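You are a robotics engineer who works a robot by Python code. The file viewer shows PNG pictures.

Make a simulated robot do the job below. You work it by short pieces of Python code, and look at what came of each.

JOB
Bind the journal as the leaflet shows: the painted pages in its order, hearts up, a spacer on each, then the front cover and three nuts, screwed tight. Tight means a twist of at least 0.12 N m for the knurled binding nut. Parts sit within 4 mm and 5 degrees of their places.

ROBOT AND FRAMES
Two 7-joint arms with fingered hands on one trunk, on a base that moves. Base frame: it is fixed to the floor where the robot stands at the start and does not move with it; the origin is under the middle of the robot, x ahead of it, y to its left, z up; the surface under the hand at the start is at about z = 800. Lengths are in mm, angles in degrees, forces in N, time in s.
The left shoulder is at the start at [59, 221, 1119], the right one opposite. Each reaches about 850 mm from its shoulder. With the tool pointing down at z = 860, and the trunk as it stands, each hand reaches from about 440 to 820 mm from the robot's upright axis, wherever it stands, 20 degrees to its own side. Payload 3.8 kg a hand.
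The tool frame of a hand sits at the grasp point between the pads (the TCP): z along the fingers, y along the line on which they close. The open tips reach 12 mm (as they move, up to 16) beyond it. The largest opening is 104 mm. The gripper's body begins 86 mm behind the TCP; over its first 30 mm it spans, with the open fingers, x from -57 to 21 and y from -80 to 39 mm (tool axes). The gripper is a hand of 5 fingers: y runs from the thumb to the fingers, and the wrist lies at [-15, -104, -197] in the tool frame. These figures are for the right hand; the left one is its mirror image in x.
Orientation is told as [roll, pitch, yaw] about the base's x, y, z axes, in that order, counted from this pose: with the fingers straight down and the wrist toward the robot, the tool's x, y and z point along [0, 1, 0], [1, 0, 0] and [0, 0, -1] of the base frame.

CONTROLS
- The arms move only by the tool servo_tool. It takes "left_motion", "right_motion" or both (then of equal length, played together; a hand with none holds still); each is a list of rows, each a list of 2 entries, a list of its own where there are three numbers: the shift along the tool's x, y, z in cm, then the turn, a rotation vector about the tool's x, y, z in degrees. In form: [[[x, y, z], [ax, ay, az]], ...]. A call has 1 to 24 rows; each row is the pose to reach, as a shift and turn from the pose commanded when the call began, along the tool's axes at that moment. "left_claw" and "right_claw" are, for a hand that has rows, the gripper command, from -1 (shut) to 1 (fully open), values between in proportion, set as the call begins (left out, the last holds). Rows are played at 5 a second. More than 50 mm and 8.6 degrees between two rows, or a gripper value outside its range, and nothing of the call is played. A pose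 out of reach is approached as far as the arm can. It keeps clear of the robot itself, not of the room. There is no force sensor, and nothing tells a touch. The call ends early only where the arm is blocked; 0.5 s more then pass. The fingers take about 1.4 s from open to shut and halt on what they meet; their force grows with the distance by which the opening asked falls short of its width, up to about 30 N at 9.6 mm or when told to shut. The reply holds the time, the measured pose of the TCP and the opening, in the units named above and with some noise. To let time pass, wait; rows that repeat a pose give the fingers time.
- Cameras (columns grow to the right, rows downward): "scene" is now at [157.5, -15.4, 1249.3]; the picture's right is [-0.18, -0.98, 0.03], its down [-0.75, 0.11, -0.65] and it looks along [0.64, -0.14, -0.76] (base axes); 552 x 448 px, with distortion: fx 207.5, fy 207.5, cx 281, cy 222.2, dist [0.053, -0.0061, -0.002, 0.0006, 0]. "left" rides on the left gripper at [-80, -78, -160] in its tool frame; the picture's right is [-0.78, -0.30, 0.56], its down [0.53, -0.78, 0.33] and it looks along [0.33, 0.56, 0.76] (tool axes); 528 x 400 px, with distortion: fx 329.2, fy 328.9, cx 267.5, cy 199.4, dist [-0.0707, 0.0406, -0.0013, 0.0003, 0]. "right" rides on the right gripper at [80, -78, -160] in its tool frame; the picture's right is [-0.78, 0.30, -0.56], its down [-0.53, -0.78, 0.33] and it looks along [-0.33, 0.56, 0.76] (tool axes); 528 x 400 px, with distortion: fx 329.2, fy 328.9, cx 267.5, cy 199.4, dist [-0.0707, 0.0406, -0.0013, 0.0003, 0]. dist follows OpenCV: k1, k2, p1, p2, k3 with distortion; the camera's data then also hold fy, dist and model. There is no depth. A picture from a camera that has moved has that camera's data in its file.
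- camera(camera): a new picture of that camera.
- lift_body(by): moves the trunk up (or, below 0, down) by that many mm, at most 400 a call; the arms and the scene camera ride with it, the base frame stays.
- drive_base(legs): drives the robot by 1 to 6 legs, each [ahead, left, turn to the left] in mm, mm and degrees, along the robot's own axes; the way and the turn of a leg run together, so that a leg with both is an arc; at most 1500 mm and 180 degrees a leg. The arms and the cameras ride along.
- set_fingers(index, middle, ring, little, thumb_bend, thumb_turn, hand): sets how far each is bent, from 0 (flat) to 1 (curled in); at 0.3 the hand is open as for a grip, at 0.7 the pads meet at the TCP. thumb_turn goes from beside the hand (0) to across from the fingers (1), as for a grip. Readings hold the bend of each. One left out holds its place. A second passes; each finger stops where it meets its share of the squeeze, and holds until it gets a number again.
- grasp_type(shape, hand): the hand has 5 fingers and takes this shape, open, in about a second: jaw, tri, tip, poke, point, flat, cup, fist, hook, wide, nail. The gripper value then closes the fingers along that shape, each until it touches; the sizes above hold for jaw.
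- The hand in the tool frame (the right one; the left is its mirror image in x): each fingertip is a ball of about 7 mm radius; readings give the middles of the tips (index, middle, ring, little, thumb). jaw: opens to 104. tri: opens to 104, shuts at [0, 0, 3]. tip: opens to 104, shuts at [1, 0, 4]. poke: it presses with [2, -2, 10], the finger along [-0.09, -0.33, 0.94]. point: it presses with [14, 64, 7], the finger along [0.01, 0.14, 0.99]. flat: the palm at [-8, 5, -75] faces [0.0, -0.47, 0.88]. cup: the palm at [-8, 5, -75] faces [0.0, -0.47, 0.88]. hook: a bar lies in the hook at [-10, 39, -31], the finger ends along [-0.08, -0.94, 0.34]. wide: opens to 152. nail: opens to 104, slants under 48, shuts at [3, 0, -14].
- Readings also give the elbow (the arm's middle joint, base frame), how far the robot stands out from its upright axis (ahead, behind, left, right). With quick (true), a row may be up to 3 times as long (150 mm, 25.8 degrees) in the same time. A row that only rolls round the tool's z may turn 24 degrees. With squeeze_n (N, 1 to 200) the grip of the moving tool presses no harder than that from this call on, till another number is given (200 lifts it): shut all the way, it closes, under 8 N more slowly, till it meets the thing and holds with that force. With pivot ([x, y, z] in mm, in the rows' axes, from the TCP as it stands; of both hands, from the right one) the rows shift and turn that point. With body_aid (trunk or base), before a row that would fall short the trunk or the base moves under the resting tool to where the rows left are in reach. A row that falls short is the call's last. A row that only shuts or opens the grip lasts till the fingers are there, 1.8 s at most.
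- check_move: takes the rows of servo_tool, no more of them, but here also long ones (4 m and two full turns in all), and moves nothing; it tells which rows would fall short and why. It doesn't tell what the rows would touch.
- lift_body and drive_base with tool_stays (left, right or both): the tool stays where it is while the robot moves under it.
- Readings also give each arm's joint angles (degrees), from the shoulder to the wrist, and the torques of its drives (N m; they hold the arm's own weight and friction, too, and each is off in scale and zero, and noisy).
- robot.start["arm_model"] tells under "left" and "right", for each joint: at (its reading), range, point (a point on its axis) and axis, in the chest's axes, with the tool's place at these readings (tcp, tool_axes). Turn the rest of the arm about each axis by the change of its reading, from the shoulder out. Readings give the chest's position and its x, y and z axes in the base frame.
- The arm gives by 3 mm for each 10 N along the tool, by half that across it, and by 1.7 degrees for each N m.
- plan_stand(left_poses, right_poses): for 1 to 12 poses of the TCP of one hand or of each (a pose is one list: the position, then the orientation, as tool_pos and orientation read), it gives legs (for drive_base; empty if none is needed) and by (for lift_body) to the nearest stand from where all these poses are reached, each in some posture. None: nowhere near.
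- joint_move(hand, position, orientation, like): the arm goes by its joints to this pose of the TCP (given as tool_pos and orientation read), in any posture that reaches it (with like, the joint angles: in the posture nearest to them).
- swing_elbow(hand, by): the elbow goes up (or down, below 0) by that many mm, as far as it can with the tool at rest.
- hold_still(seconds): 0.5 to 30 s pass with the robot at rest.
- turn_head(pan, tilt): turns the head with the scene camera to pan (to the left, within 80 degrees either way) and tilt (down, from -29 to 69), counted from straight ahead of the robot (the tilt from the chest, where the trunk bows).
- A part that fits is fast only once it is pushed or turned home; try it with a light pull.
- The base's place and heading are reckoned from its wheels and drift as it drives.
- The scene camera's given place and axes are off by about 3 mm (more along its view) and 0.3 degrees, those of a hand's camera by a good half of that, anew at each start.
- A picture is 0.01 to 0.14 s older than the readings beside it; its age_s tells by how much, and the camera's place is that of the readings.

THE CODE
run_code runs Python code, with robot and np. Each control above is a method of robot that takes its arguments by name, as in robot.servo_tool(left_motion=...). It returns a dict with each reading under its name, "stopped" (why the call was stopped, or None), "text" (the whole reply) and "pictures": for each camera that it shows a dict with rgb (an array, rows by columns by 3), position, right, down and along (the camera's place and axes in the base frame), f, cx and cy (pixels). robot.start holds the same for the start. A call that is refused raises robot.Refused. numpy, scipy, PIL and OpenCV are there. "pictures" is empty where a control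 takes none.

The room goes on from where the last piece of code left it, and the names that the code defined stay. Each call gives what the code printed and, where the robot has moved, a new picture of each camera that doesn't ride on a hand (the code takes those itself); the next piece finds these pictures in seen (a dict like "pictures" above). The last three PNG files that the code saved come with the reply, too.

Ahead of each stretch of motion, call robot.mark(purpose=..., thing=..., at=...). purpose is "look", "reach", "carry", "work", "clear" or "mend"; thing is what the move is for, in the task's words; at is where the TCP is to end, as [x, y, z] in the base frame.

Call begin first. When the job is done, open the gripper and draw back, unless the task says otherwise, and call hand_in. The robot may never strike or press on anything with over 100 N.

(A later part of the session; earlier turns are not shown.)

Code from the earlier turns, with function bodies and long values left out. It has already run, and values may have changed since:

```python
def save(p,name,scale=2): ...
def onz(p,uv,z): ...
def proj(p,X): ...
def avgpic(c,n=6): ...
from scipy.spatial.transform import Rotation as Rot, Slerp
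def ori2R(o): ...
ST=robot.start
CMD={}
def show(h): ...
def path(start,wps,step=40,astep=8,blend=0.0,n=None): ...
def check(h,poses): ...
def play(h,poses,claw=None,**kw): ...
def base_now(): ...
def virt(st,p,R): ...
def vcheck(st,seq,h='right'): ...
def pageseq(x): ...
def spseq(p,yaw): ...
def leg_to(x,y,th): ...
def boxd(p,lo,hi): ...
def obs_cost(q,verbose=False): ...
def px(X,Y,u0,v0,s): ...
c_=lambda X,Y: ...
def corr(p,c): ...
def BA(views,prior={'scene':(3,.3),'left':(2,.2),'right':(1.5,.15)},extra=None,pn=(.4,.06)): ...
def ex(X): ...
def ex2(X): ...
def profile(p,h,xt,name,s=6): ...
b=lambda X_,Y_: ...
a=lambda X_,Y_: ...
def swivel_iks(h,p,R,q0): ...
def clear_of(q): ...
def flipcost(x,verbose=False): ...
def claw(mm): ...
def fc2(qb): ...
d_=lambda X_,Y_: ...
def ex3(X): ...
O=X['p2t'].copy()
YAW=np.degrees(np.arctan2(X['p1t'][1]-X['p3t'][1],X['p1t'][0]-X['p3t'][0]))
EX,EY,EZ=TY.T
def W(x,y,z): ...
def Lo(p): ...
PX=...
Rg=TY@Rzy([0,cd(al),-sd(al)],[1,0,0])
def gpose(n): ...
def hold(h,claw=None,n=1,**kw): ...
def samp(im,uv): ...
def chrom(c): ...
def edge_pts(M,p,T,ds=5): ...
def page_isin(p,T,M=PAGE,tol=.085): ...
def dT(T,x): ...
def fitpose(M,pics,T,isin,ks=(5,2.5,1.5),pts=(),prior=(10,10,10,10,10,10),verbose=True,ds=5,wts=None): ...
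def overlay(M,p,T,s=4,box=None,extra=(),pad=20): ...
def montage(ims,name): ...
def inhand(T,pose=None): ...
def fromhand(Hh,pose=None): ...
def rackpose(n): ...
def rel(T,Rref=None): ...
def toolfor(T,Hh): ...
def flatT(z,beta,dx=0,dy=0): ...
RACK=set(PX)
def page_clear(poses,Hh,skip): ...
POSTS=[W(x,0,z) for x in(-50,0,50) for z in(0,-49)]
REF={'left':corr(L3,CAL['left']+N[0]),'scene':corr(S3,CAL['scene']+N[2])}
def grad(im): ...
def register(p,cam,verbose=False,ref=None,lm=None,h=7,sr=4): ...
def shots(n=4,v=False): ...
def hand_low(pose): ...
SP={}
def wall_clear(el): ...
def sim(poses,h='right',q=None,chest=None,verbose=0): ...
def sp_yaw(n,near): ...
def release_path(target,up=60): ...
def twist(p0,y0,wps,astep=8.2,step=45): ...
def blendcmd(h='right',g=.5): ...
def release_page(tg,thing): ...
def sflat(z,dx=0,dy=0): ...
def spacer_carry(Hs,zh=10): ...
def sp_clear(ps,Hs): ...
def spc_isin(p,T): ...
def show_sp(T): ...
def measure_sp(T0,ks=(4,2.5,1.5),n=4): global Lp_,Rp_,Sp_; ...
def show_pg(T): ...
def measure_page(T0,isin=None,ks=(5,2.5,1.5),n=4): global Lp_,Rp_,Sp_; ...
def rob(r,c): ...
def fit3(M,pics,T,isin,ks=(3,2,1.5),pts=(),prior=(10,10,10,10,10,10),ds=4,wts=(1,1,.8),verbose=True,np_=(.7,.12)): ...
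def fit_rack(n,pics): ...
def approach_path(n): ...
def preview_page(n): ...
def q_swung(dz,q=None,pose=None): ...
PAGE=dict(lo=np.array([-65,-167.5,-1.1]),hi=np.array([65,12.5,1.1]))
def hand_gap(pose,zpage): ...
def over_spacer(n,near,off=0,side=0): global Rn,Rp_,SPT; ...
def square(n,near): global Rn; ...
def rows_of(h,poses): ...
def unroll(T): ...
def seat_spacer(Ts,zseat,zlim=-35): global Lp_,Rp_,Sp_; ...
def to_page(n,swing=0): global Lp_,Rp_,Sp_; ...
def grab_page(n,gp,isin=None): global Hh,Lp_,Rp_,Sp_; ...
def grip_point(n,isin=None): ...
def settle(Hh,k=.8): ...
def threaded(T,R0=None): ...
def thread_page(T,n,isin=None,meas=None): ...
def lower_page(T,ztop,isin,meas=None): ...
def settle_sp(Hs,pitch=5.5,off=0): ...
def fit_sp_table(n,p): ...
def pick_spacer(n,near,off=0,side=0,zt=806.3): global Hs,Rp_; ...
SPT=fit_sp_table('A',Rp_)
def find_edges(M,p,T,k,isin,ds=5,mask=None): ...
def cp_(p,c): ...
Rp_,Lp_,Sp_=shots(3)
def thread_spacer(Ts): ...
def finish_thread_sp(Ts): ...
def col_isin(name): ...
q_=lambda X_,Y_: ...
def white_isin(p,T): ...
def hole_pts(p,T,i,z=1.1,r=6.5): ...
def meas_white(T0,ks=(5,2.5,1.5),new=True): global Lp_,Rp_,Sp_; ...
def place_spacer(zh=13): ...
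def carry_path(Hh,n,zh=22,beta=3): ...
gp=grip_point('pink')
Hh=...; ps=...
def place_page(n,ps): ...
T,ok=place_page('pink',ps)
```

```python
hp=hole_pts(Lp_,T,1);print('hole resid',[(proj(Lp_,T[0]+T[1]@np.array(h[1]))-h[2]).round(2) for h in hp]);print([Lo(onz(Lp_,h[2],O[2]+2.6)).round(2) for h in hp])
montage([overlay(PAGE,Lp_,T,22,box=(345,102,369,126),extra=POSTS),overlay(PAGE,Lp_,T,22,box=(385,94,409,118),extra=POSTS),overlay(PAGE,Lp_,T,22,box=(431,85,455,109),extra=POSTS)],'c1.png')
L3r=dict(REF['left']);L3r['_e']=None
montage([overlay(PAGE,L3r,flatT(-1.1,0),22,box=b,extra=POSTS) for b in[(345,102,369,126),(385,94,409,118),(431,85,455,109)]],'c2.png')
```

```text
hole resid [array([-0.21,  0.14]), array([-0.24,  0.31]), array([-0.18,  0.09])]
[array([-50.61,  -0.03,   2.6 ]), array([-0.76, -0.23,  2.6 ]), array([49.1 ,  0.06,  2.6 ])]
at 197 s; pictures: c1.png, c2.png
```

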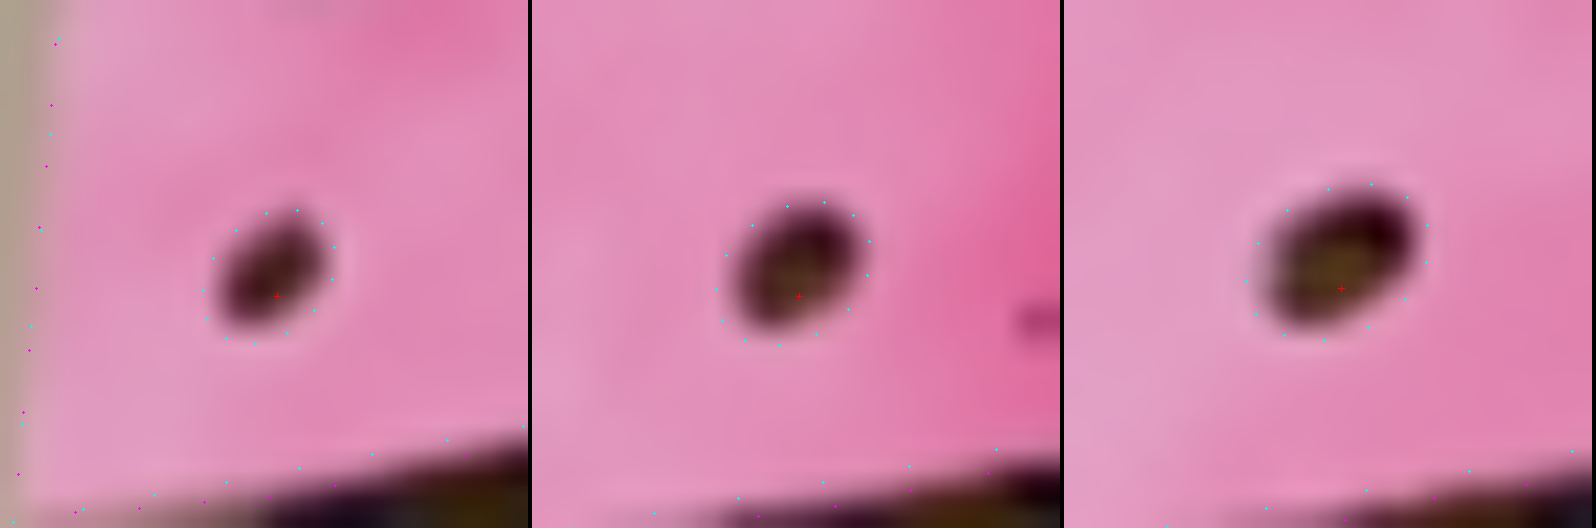

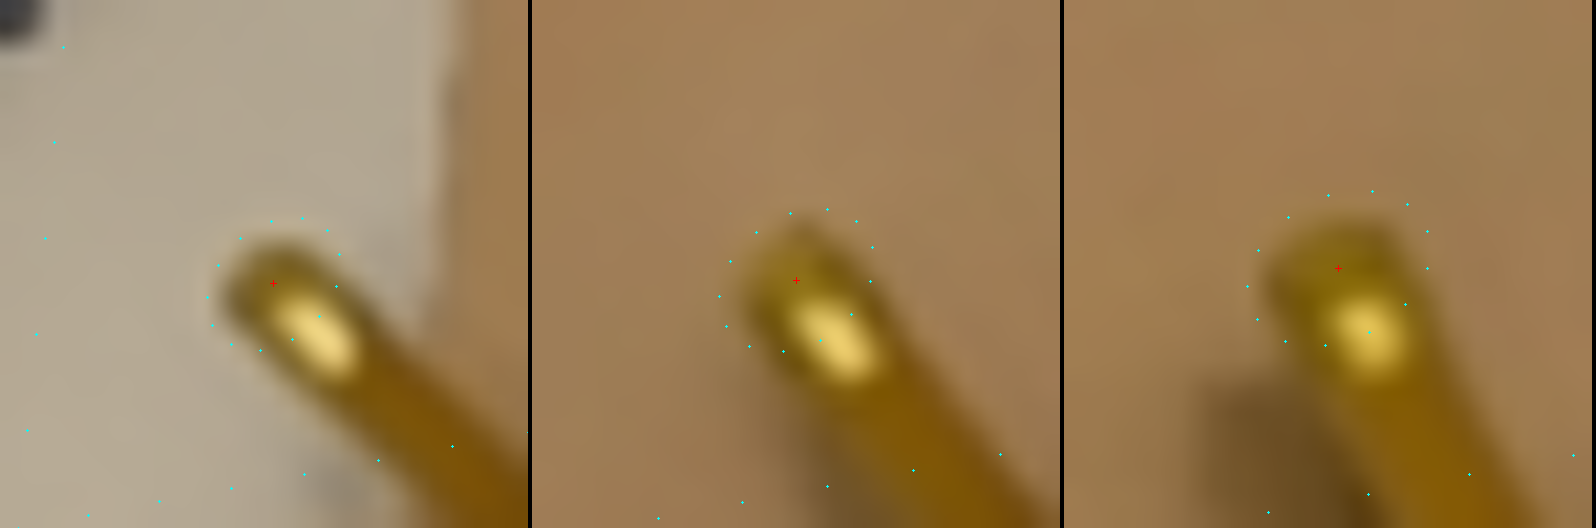

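```python
AIM=dict(dx=.45,dy=0.)
p0,R_=CMD['right'];d=EX*1.1
play('right',[(p0+d,R_),(p0+d-EZ*1,R_)]);T=measure_page(T,col_isin('pink'),ks=(8,4,2,1.5));print(threaded(T))
```

```text
n 100 mad 0.16;  n 109 mad 0.1;  n 140 mad 0.1; cam [ 0.3 -0.3 -0.   0.1  0.   0.1]
page (array([ 0.64, -0.06, -4.51]), array([-2.3 ,  0.18, -0.06]))
True
at 198 s; pictures: scene, c1.png
```

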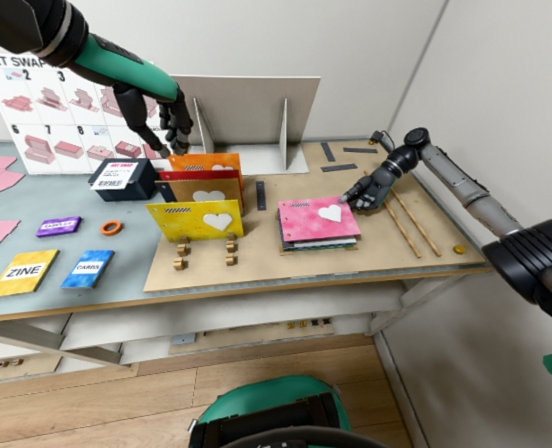

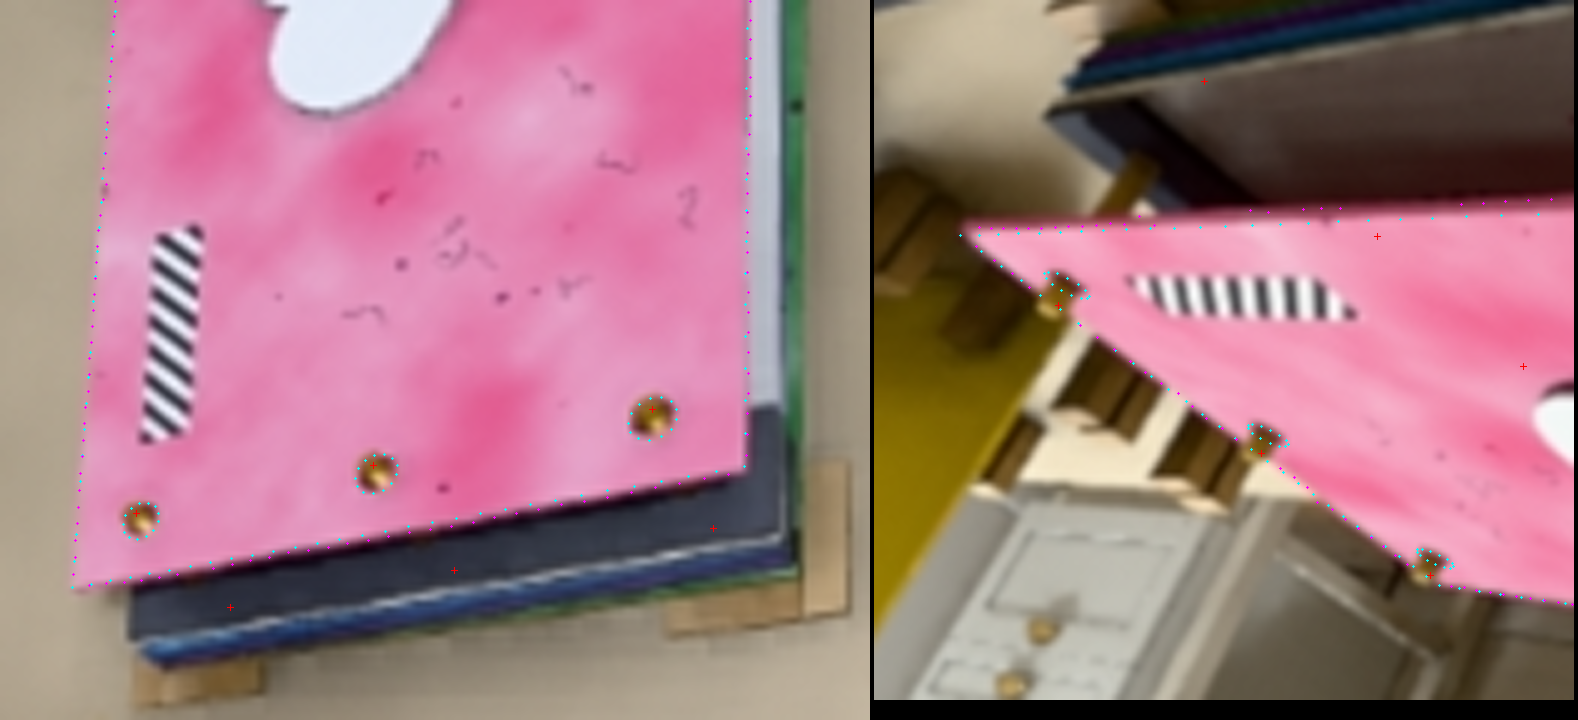

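```python
T=lower_page(T,-29.3,col_isin('pink'))
y_=sp_yaw('F',0);tg=(np.r_[SP['F'][0][:2],866],ori2R([0,0,y_]))
ps=release_path(tg);ps2=ps+[(tg[0]-EZ*62,tg[1]),tg]+twist(tg[0],y_,[(W(0,0,10),YAW+90)])+[(W(0,0,-30),ori2R([0,0,YAW+90]))]
t=check('right',ps2);print(t);sim(ps2)
if 'every' in t and rel(T)[0][2]<-21:
    release_page(tg,'the pink page');RACK.discard('pink')
    over_spacer('F',0)
```

```text
beta 9.0 every row is in reach
right t 198.7 pos [499.9, -209.2, 866.5] ori [-8.1, 79.9, -78.5] open 0.1 q [60.7, 44.1, -37.9, 60.8, 97.7, -106.3, 80.7] elbow [216.7, -364.3, 996.4]
  n 108 mad 0.23;  n 108 mad 0.08;  n 146 mad 0.1; cam [0.5 0.1 0.2 0.  0.  0.1]
page (array([  0.93,   0.06, -20.85]), array([-8.7 ,  4.83, -0.29]))
every row is in reach
sim: wall 92 err 0.3 min|j6| 49.0 margin [76. 45. 89.  9. 67.  6. 93.] end [ 64.  46. -58.  99.  92. -70. -44.] [ 220. -366. 1000.]
at 199 s; pictures: scene, c1.png
```

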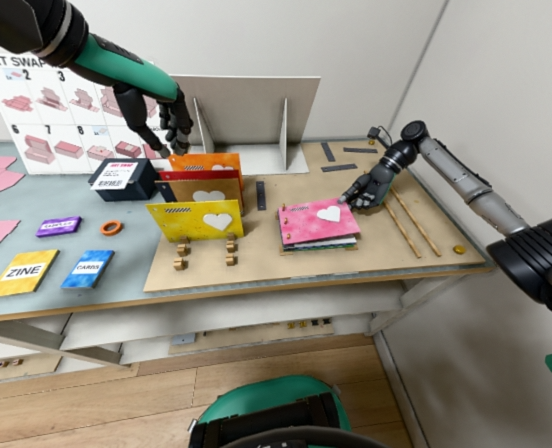

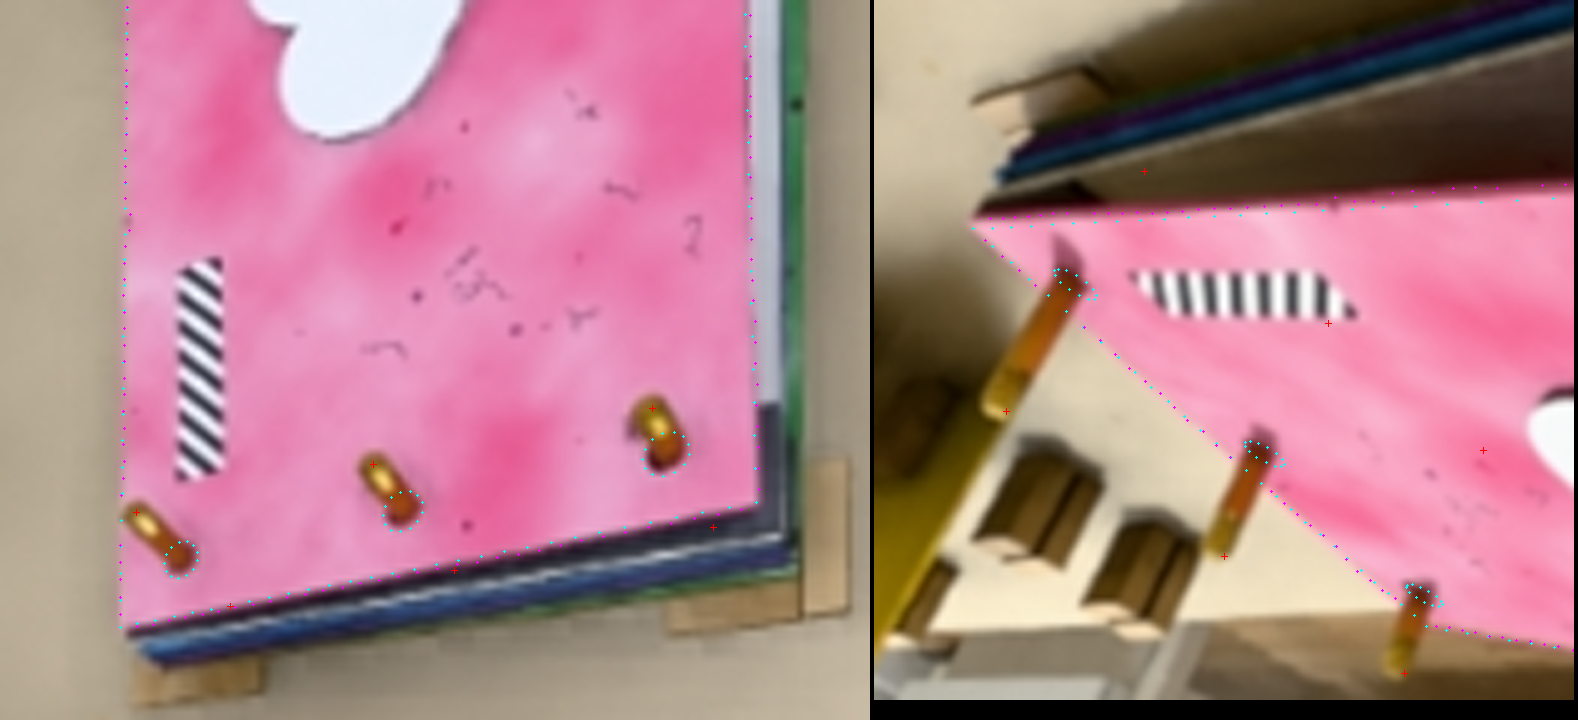

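```python
release_page(tg,'the pink page');RACK.discard('pink')
def check_flat(n,z,isin=None):
    global Lp_,Sp_
    Lp_,Sp_=register(avgpic('left',3),'left'),register(avgpic('scene',3),'scene')
    T=fit3(PAGE,[Sp_,Lp_],flatT(z,0),isin or col_isin(n),ks=(5,2.5,1.5),prior=(2,2,6,3,4,2),np_=(.01,.001));print('lies',rel(T))
    montage([overlay(PAGE,Lp_,T,5,box=(335,10,480,150),extra=POSTS),overlay(PAGE,Sp_,T,8,box=(268,185,365,260))],'c1.png');return T
T=check_flat('pink',-28);l,a_=rel(T)
if l[2]<-25 and abs(a_[1])<1.5: over_spacer('F',0)
```

```text
right t 203.1 pos [716.5, -302.6, 867.8] ori [-0.1, 0.0, 2.1] open 10.5 q [82.1, 33.2, -56.4, 43.2, 61.4, -57.4, 1.8] elbow [281.4, -315.9, 1053.5]
  n 154 mad 0.14;  n 129 mad 0.17; cam [-0. -0.  0.  0. -0. -0.]
lies (array([ -0.41,  -0.09, -28.23]), array([ 0.32, -1.57,  0.81]))
at 203 s; pictures: scene, c1.png
```

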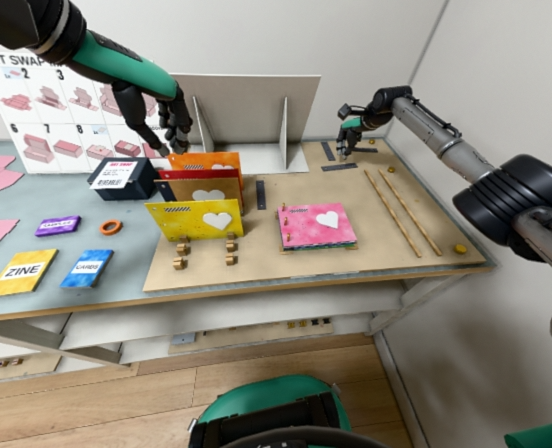

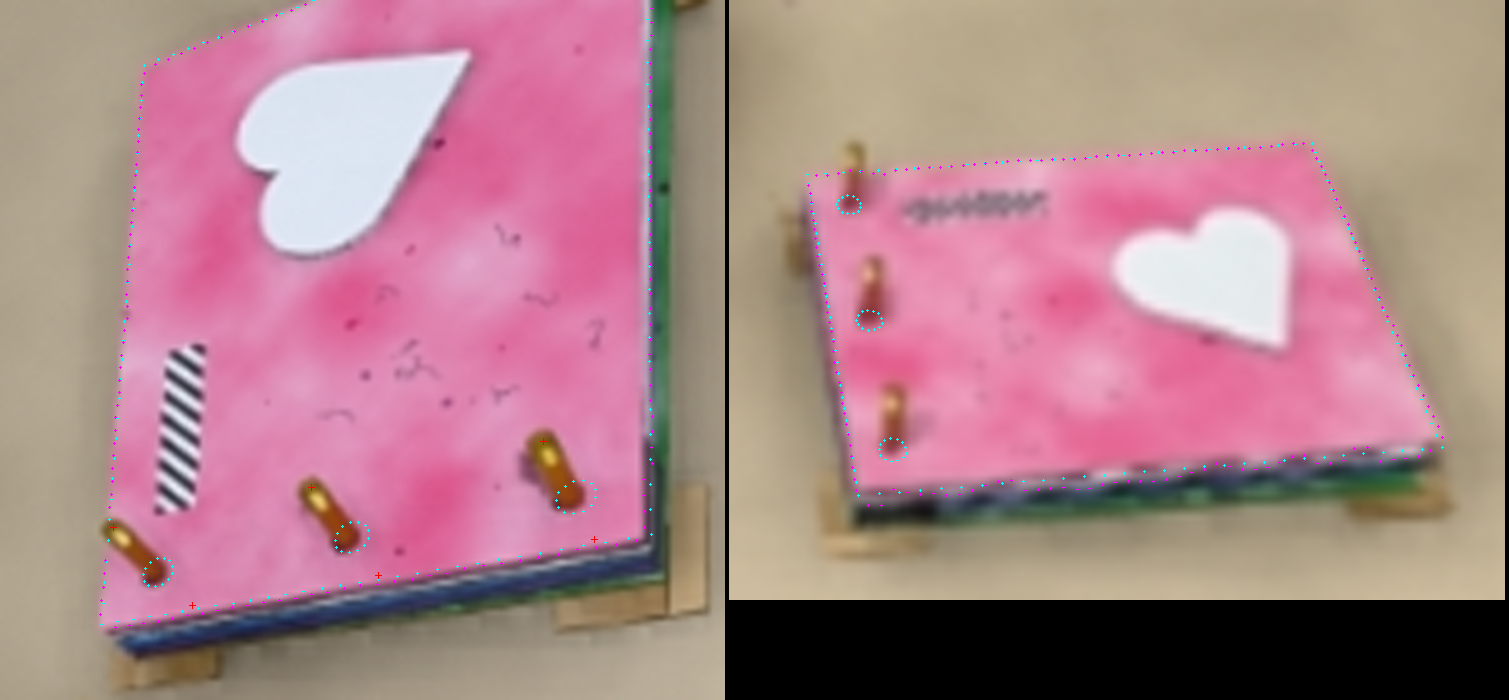

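```python
over_spacer('F',0,off=2)
h=inhand(SPT)[0]
if np.abs(h[:2]).max()<5 and 32<ST['right_opening']<38:
    ok=pick_spacer('F',0,off=2,zt=805.5)
    if ok: Ts,ok=place_spacer();print(ok)
```

```text
n 62 mad 0.17; cam [-0.  0.  0. -0. -0. -0.]
[ 716.58 -302.68  813.18]
right t 206.1 pos [717.3, -302.6, 815.5] ori [-0.1, 0.0, 2.0] open 35.1 q [79.5, 31.0, -58.8, 37.7, 63.9, -50.9, -0.6] elbow [284.9, -303.7, 1040.0]
  n 55 mad 0.16; cam [-0.  0.  0. -0. -0. -0.]
in tool [1.53 2.06 2.28] [2.1, 25.2, -14.7] [2.3, -24.5, -15.6]
zc 805.75
[ 718.4 -300.3  806.8] [12.22, 2.74, 4.62, 2.95, 0.15, 0.41, 0.16]
open 25.5 [ 718.3 -300.2  806.8] [3.1, 18.0, -13.6] [3.2, -20.2, -15.3]
right t 209.0 pos [718.4, -300.6, 829.3] ori [-0.1, -0.1, 2.3] open 19.4 q [80.2, 31.5, -58.2, 39.2, 63.2, -52.5, 0.0] elbow [284.4, -306.9, 1043.8]
  n 47 mad 0.04; cam [-0.  0.  0. -0. -0.  0.]
held [-2.18 -1.06 -6.59] [-0.24  2.16  0.33]
11 13.0 every row is in reach
sim: wall 92 err 0.0 min|j6| 57.0 margin [ 92.  62.  89.  45.  69.  40. 131.] end [ 68.  45. -57.  99.  95. -75. -41.] [ 229. -364. 1011.]
right t 211.7 pos [462.4, -51.0, 872.1] ori [2.3, 0.3, 85.4] open 19.5 q [68.2, 45.5, -57.6, 99.7, 94.8, -74.6, -40.5] elbow [230.5, -364.2, 1014.6]
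  n 50 mad 0.07;  n 67 mad 0.18;  n 59 mad 0.15; cam [-0.1 -0.1 -0.5  0.  -0.  -0. ]
spacer (array([-2.08,  0.38, 12.36]), array([ 0.64,  1.69, -0.25]))
  n 49 mad 0.08;  n 69 mad 0.19;  n 56 mad 0.19; cam [-0.9  0.7 -0.8 -0.1 -0.1 -0. ]
spacer (array([ 1.63, -0.41,  4.97]), array([1.03, 0.18, 0.08]))
  n 50 mad 0.13;  n 66 mad 0.26;  n 58 mad 0.38; cam [-0.9  0.7 -1.  -0.  -0.1 -0. ]
spacer (array([ 1.33, -0.38, -3.86]), array([ 5.66,  0.55, -0.19]))
True
at 214 s; pictures: scene, c2.png, c1.png
```

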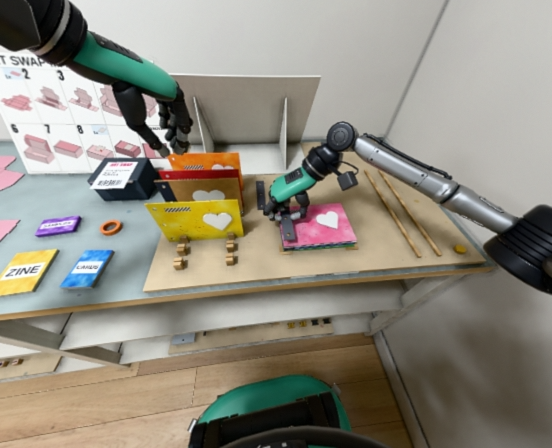

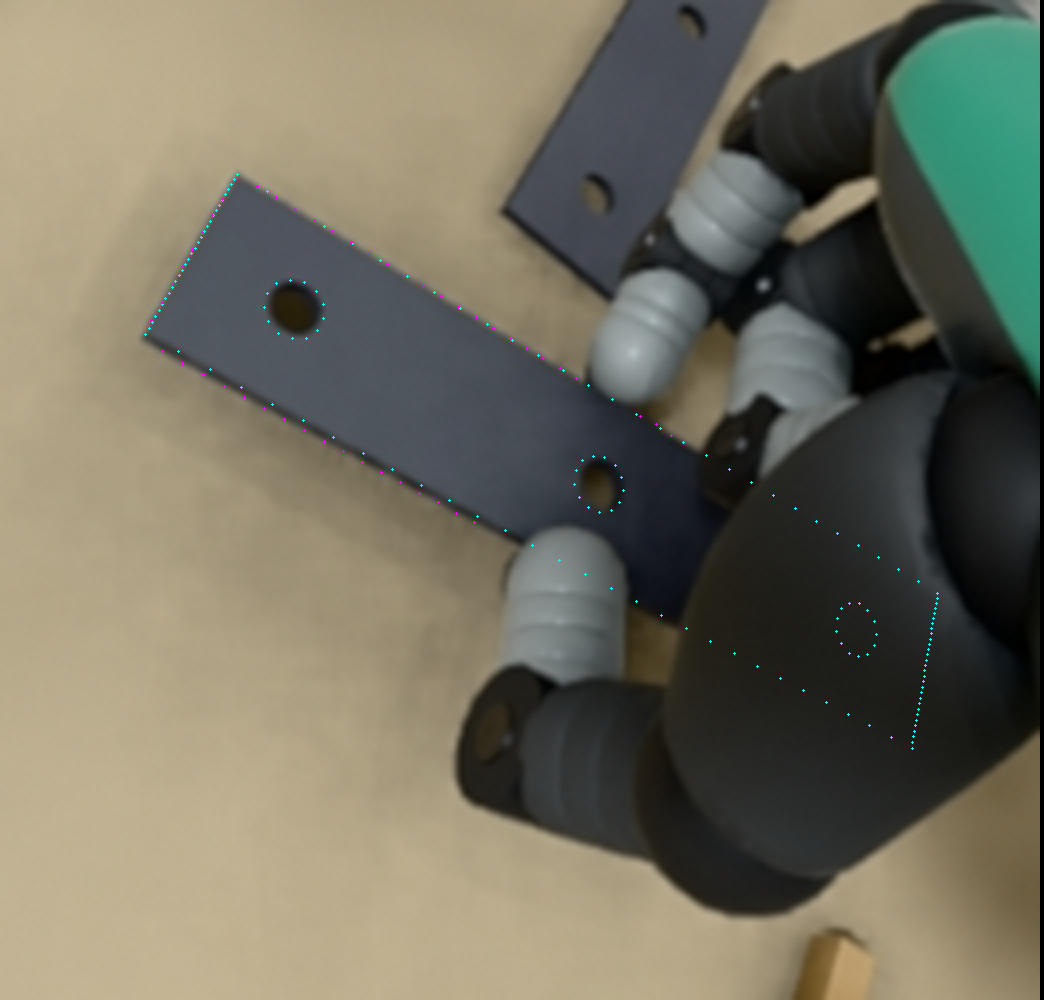

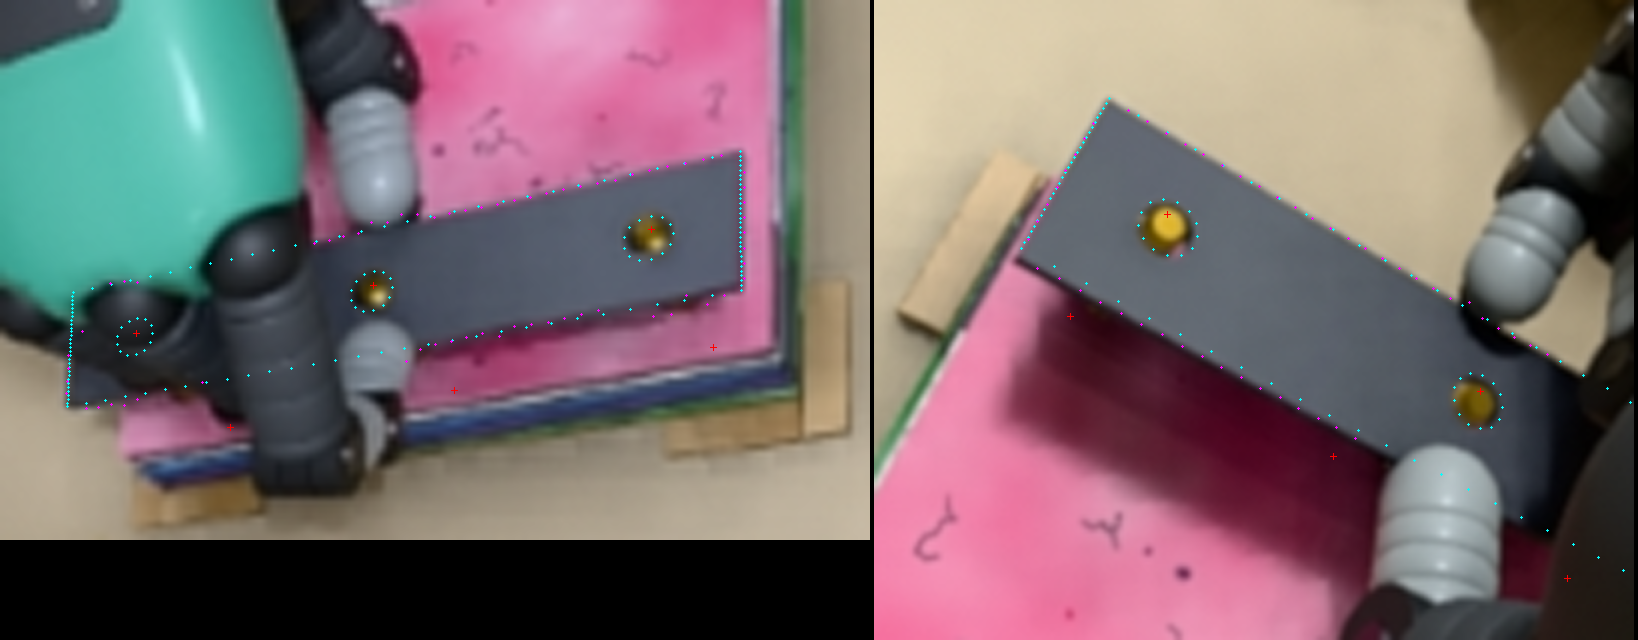

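```python
import inspect
print(PX,RACK,SP)
print(Ts)
show('right')
```

```text
{'pink': np.float64(-80.44928442979513), 'purple': -44.6, 'yellow': -10.1, 'white': 27.4, 'cover': 63.4, 'red': 98.3, 'green': 134, 'orange': 173, 'blue': 208} {'cover', 'yellow', 'red', 'orange'} {'A': (array([370.68, -41.29, 813.17]), array([[ 0.07, -1.  , -0.  ],
       [ 1.  ,  0.07,  0.  ],
       [-0.  , -0.  ,  1.  ]])), 'B': (array([618.11,  -7.76, 813.  ]), array([[ 1.  ,  0.08, -0.  ],
       [-0.08,  1.  ,  0.  ],
       [ 0.  , -0.  ,  1.  ]])), 'C': (array([ 557.82, -179.55,  813.  ]), array([[ 0.22, -0.97, -0.  ],
       [ 0.97,  0.22,  0.  ],
       [-0.  , -0.  ,  1.  ]])), 'D': (array([ 434.4 , -270.25,  813.96]), array([[ 0.99,  0.12,  0.  ],
       [-0.12,  0.99,  0.  ],
       [ 0.  , -0.  ,  1.  ]])), 'E': (array([ 579.97, -318.09,  813.13]), array([[ 0.99, -0.14, -0.  ],
       [ 0.14,  0.99,  0.  ],
       [ 0.  , -0.  ,  1.  ]])), 'F': (array([ 719.31, -301.01,  813.21]), array([[ 0.04,  1.  , -0.  ],
       [-1.  ,  0.04, -0.  ],
       [-0.  ,  0.  ,  1.  ]])), 'G': (array([ 825.27, -294.98,  813.  ]), array([[ 1.  ,  0.07,  0.  ],
       [-0.07,  1.  ,  0.  ],
       [-0.  , -0.  ,  1.  ]])), 'H': (array([ 814.39, -424.01,  813.  ]), array([[ 0.23, -0.97, -0.  ],
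       [ 0.97,  0.23,  0.  ],
       [-0.  , -0.  ,  1.  ]]))}
(array([468.14, -53.31, 861.65]), array([[-1.  , -0.08, -0.  ],
       [ 0.08, -0.99,  0.1 ],
       [-0.01,  0.1 ,  1.  ]]))
right t 213.5 pos [466.4, -52.1, 857.1] ori [3.9, 0.1, 85.8] open 19.5 q [67.2, 44.3, -58.0, 96.9, 95.3, -74.6, -42.5] elbow [233.9, -360.4, 1008.5]
at 214 s; pictures: none, as the robot has not moved
```

```python
robot.mark(purpose='carry',thing='the spacer',at=W(0,0,-25).tolist())
Ts=seat_spacer(Ts,-25.7)
PX['red']=99.7
ps=preview_page('red')
for dz in (-40,-60,-80,-100,-120):
    print(dz,end=' ');sim(ps,q=q_swung(dz))
save(Sp_,'scene.png')
```

```text
cmd/meas [ -2.96   1.56 -28.08] [ -1.21   2.15 -28.51]
right t 217.2 pos [466.7, -51.0, 895.8] ori [3.7, 0.1, 85.6] open 35.7 q [70.2, 44.0, -55.6, 98.0, 96.8, -78.5, -39.4] elbow [236.7, -360.1, 1019.7]
  n 52 mad 0.31;  n 69 mad 0.64;  n 71 mad 0.44; cam [-0.6 -0.7 -0.9  0.1 -0.1  0. ]
seated (array([ -0.13,   0.8 , -26.46]), array([ 2.74,  1.64, -0.68]))
15 17 [14.2 23.3 92.7] every row is in reach
sim: wall 90 err 0.0 min|j6| 28.0 margin [101.  62.  92.  41.  59.  39.  93.] end [ 58.  40. -53. 102.  56. -32.  79.] [ 223. -342.  970.]
sim: wall 35 err 0.0 min|j6| 28.0 margin [97. 62. 88. 38. 49. 11. 92.] end [  73.   48.  -59.   56.  115. -104.   80.] [ 230. -374. 1035.]
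-40 sim: wall 70 err 0.0 min|j6| 41.0 margin [103.  50. 107.  38.  62.   4.  89.] end [  65.   43.  -40.   56.  102. -111.   83.] [ 231. -360. 1007.]
-60 sim: wall 102 err 0.0 min|j6| 48.0 margin [100.  41. 112.  38.  65.   2.  89.] end [  63.   42.  -35.   56.   99. -113.   83.] [ 232. -354.  999.]
-80 sim: wall 122 err 0.0 min|j6| 56.0 margin [ 98.  31. 114.  38.  67.   1.  89.] end [  63.   41.  -33.   56.   97. -114.   83.] [ 232. -352.  996.]
-100 sim: wall 123 err 0.0 min|j6| 64.0 margin [ 96.  17. 115.  38.  68.   1.  89.] end [  62.   40.  -32.   56.   96. -114.   83.] [ 232. -351.  995.]
-120 sim: wall 126 err 0.0 min|j6| 73.0 margin [ 96.   0. 100.  38.  70.   0.  89.] end [  62.   39.  -29.   56.   94. -115.   83.] [ 233. -348.  991.]
at 217 s; pictures: scene, c1.png, scene.png
```

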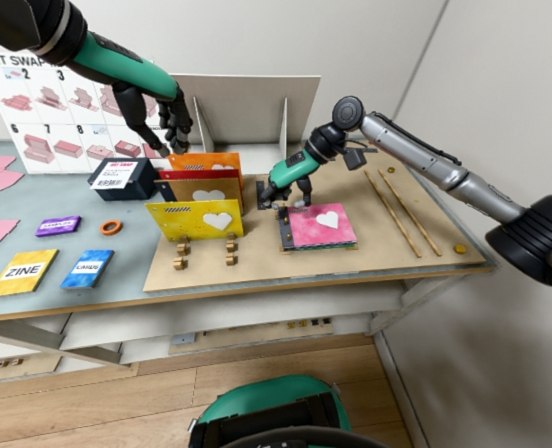

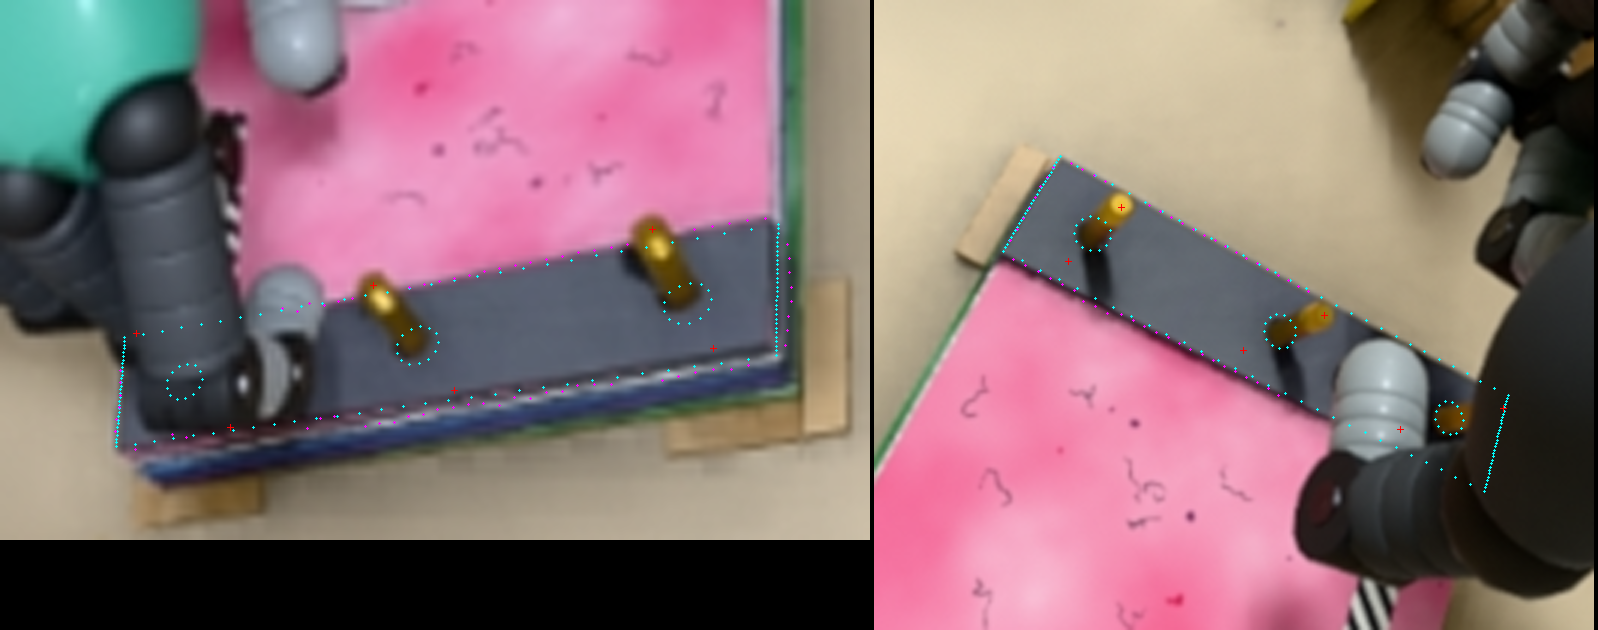

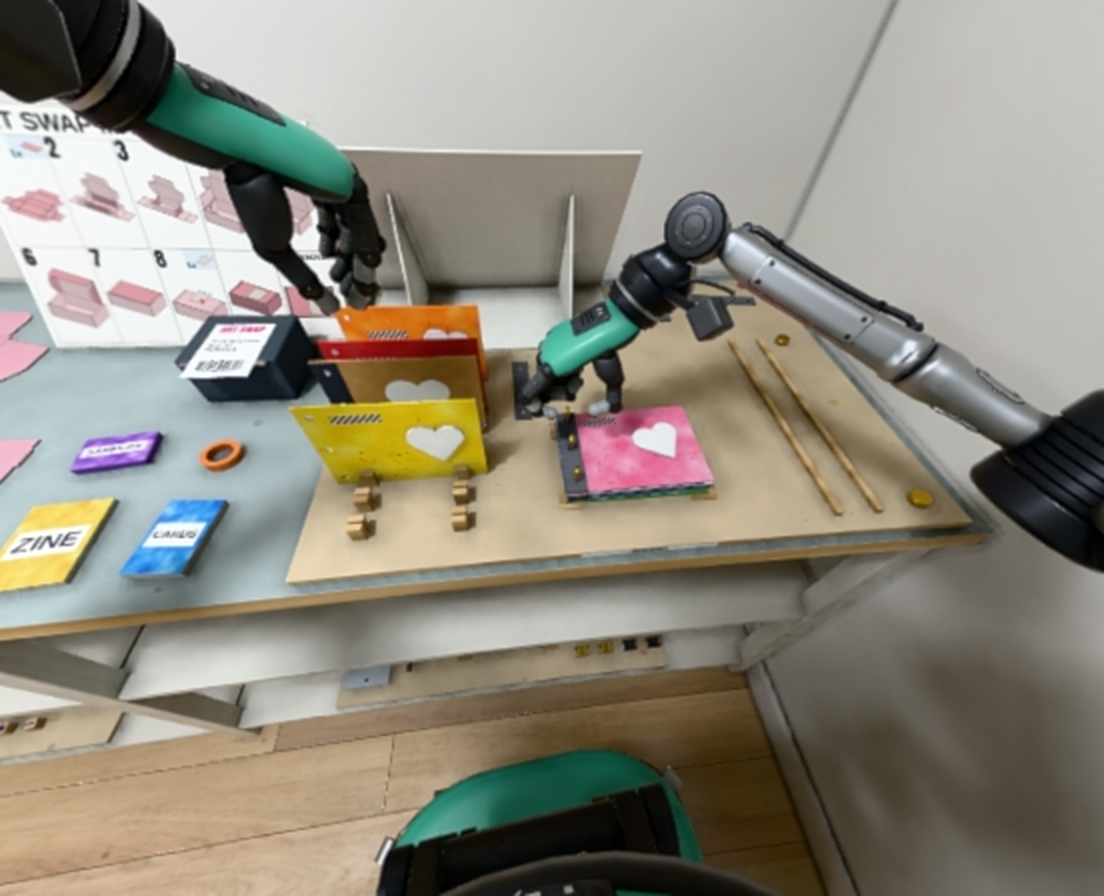

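```python
c=to_page('red',0)
gp=grip_point('red')
print(Lo(CMD['right'][0]+Rg@(gp-np.array([0,-.6,3]))),Lo(gpose('red')))
```

```text
sim: wall 90 err 0.0 min|j6| 28.0 margin [101.  67.  93.  41.  59.  39. 101.] end [ 57.  46. -53. 103.  66. -28.  71.] [ 203. -368.  980.]
right t 222.2 pos [572.6, 18.5, 941.9] ori [65.1, 0.2, -4.3] open 11.9 q [57.6, 46.7, -54.5, 103.1, 65.8, -27.4, 72.0] elbow [202.0, -369.8, 982.2]
  n 94 mad 0.17;  n 46 mad 0.27;  n 57 mad 0.57; cam [ 1.   0.3  0.1 -0.1  0.1 -0.1]
red grip point [ 99.98 122.87  56.66] [-0.12 -0.22 -0.02]
  n 94 mad 0.19; cam [ 0.  0.  0. -0.  0. -0.]
grip point in tool [ 2.05  0.17 48.95]
[100.94 121.68  59.29] [100.2 120.1  58.3]
at 222 s; pictures: scene, right.png, c2.png
```

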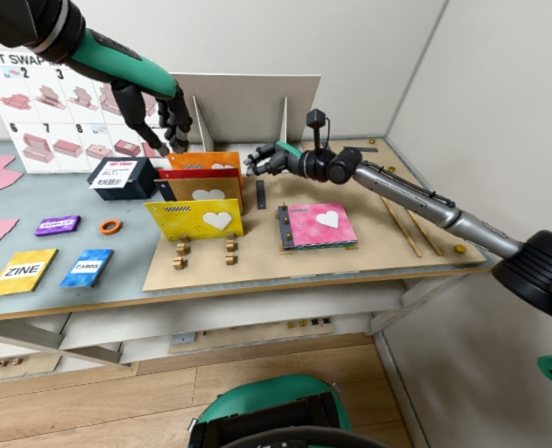

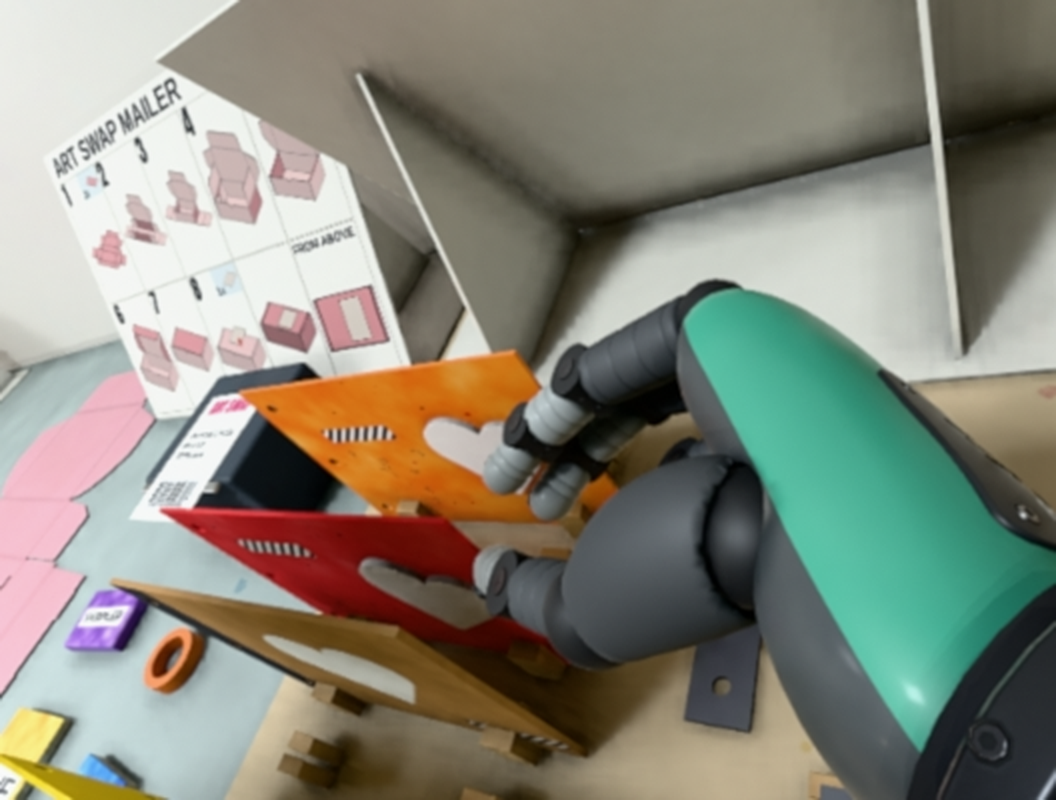

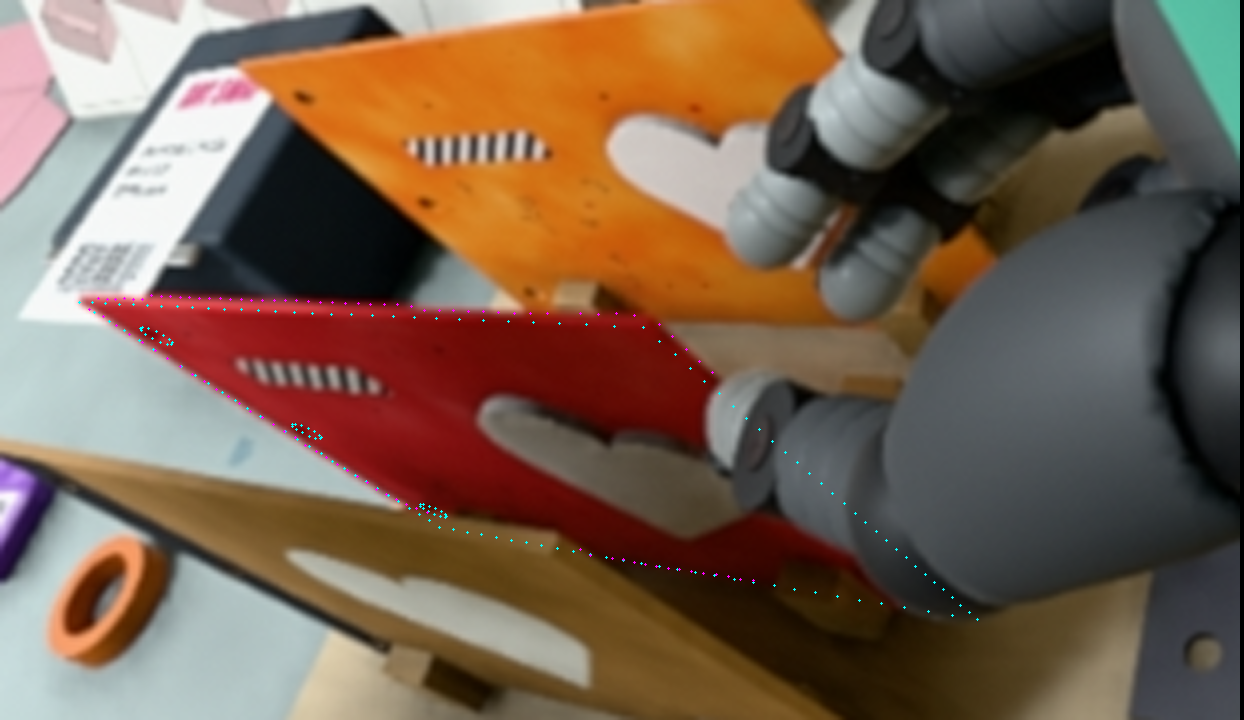

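```python
T=grab_page('red',gp)
Hh=settle(Hh,.6);ps=carry_path(Hh,'red',zh=17);print(len(ps),page_clear(ps,Hh,'red'),check('right',ps));sim(ps)
```

```text
g [100.94 121.68  59.29] [100.2 120.1  58.3]
[100.26 121.56  59.19]
[[5.5, 5.6, 3.8], [-10.8, 6.2, 2.9], [-24.9, -7.3, -59.0], [-35.9, -7.6, -63.6], [-1.5, -5.3, 3.5]]
right t 225.5 pos [575.3, 61.9, 958.2] ori [65.1, 0.2, -4.3] open 0.0 q [59.1, 39.8, -54.1, 102.4, 56.2, -32.0, 79.8] elbow [224.8, -345.2, 975.0]
  n 127 mad 0.13; cam [-0. -0. -0.  0. -0.  0.]
in hand vs HG [-3.35  4.39  1.5 ] [-1.5   2.3   0.68] (array([ 94.6 , 274.35,  41.61]), array([2.11, 0.8 , 1.28]))
16 [12.2 25.5 97.8] every row is in reach
sim: wall 34 err 0.0 min|j6| 30.0 margin [97. 70. 87. 38. 48. 12. 92.] end [  73.   49.  -60.   57.  116. -103.   80.] [ 228. -376. 1035.]
at 226 s; pictures: scene, c2.png
```

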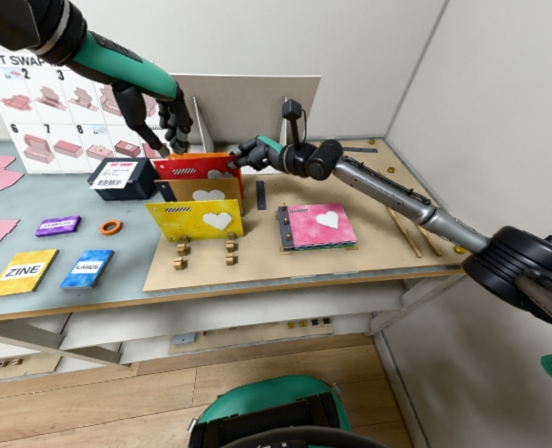

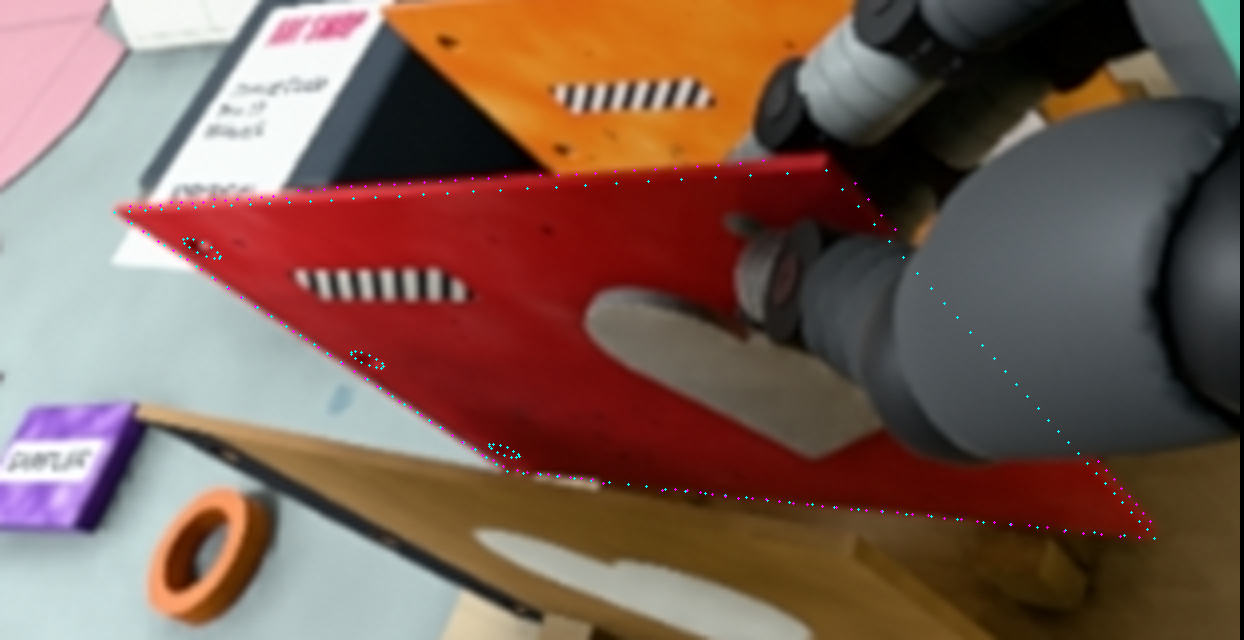

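```python
T,ok=place_page('red',ps);print(ok)
```

```text
right t 229.2 pos [504.3, -207.5, 890.1] ori [-32.6, 84.1, -103.2] open 0.0 q [72.4, 48.0, -58.1, 56.1, 115.2, -103.4, 79.7] elbow [228.6, -370.1, 1035.1]
  n 102 mad 0.19;  n 103 mad 0.08;  n 115 mad 0.17; cam [-0.1 -1.  -0.   0.1  0.   0.1]
page (array([ 2.23,  0.05, 14.07]), array([-3.58,  0.8 ,  0.02]))
  n 99 mad 0.19;  n 107 mad 0.09;  n 137 mad 0.16; cam [-0.2 -1.  -0.   0.1  0.   0.1]
page (array([ 3.62, -0.41,  5.63]), array([-2.19, -3.74, -1.19]))
not threading
False
at 231 s; pictures: scene, c1.png
```

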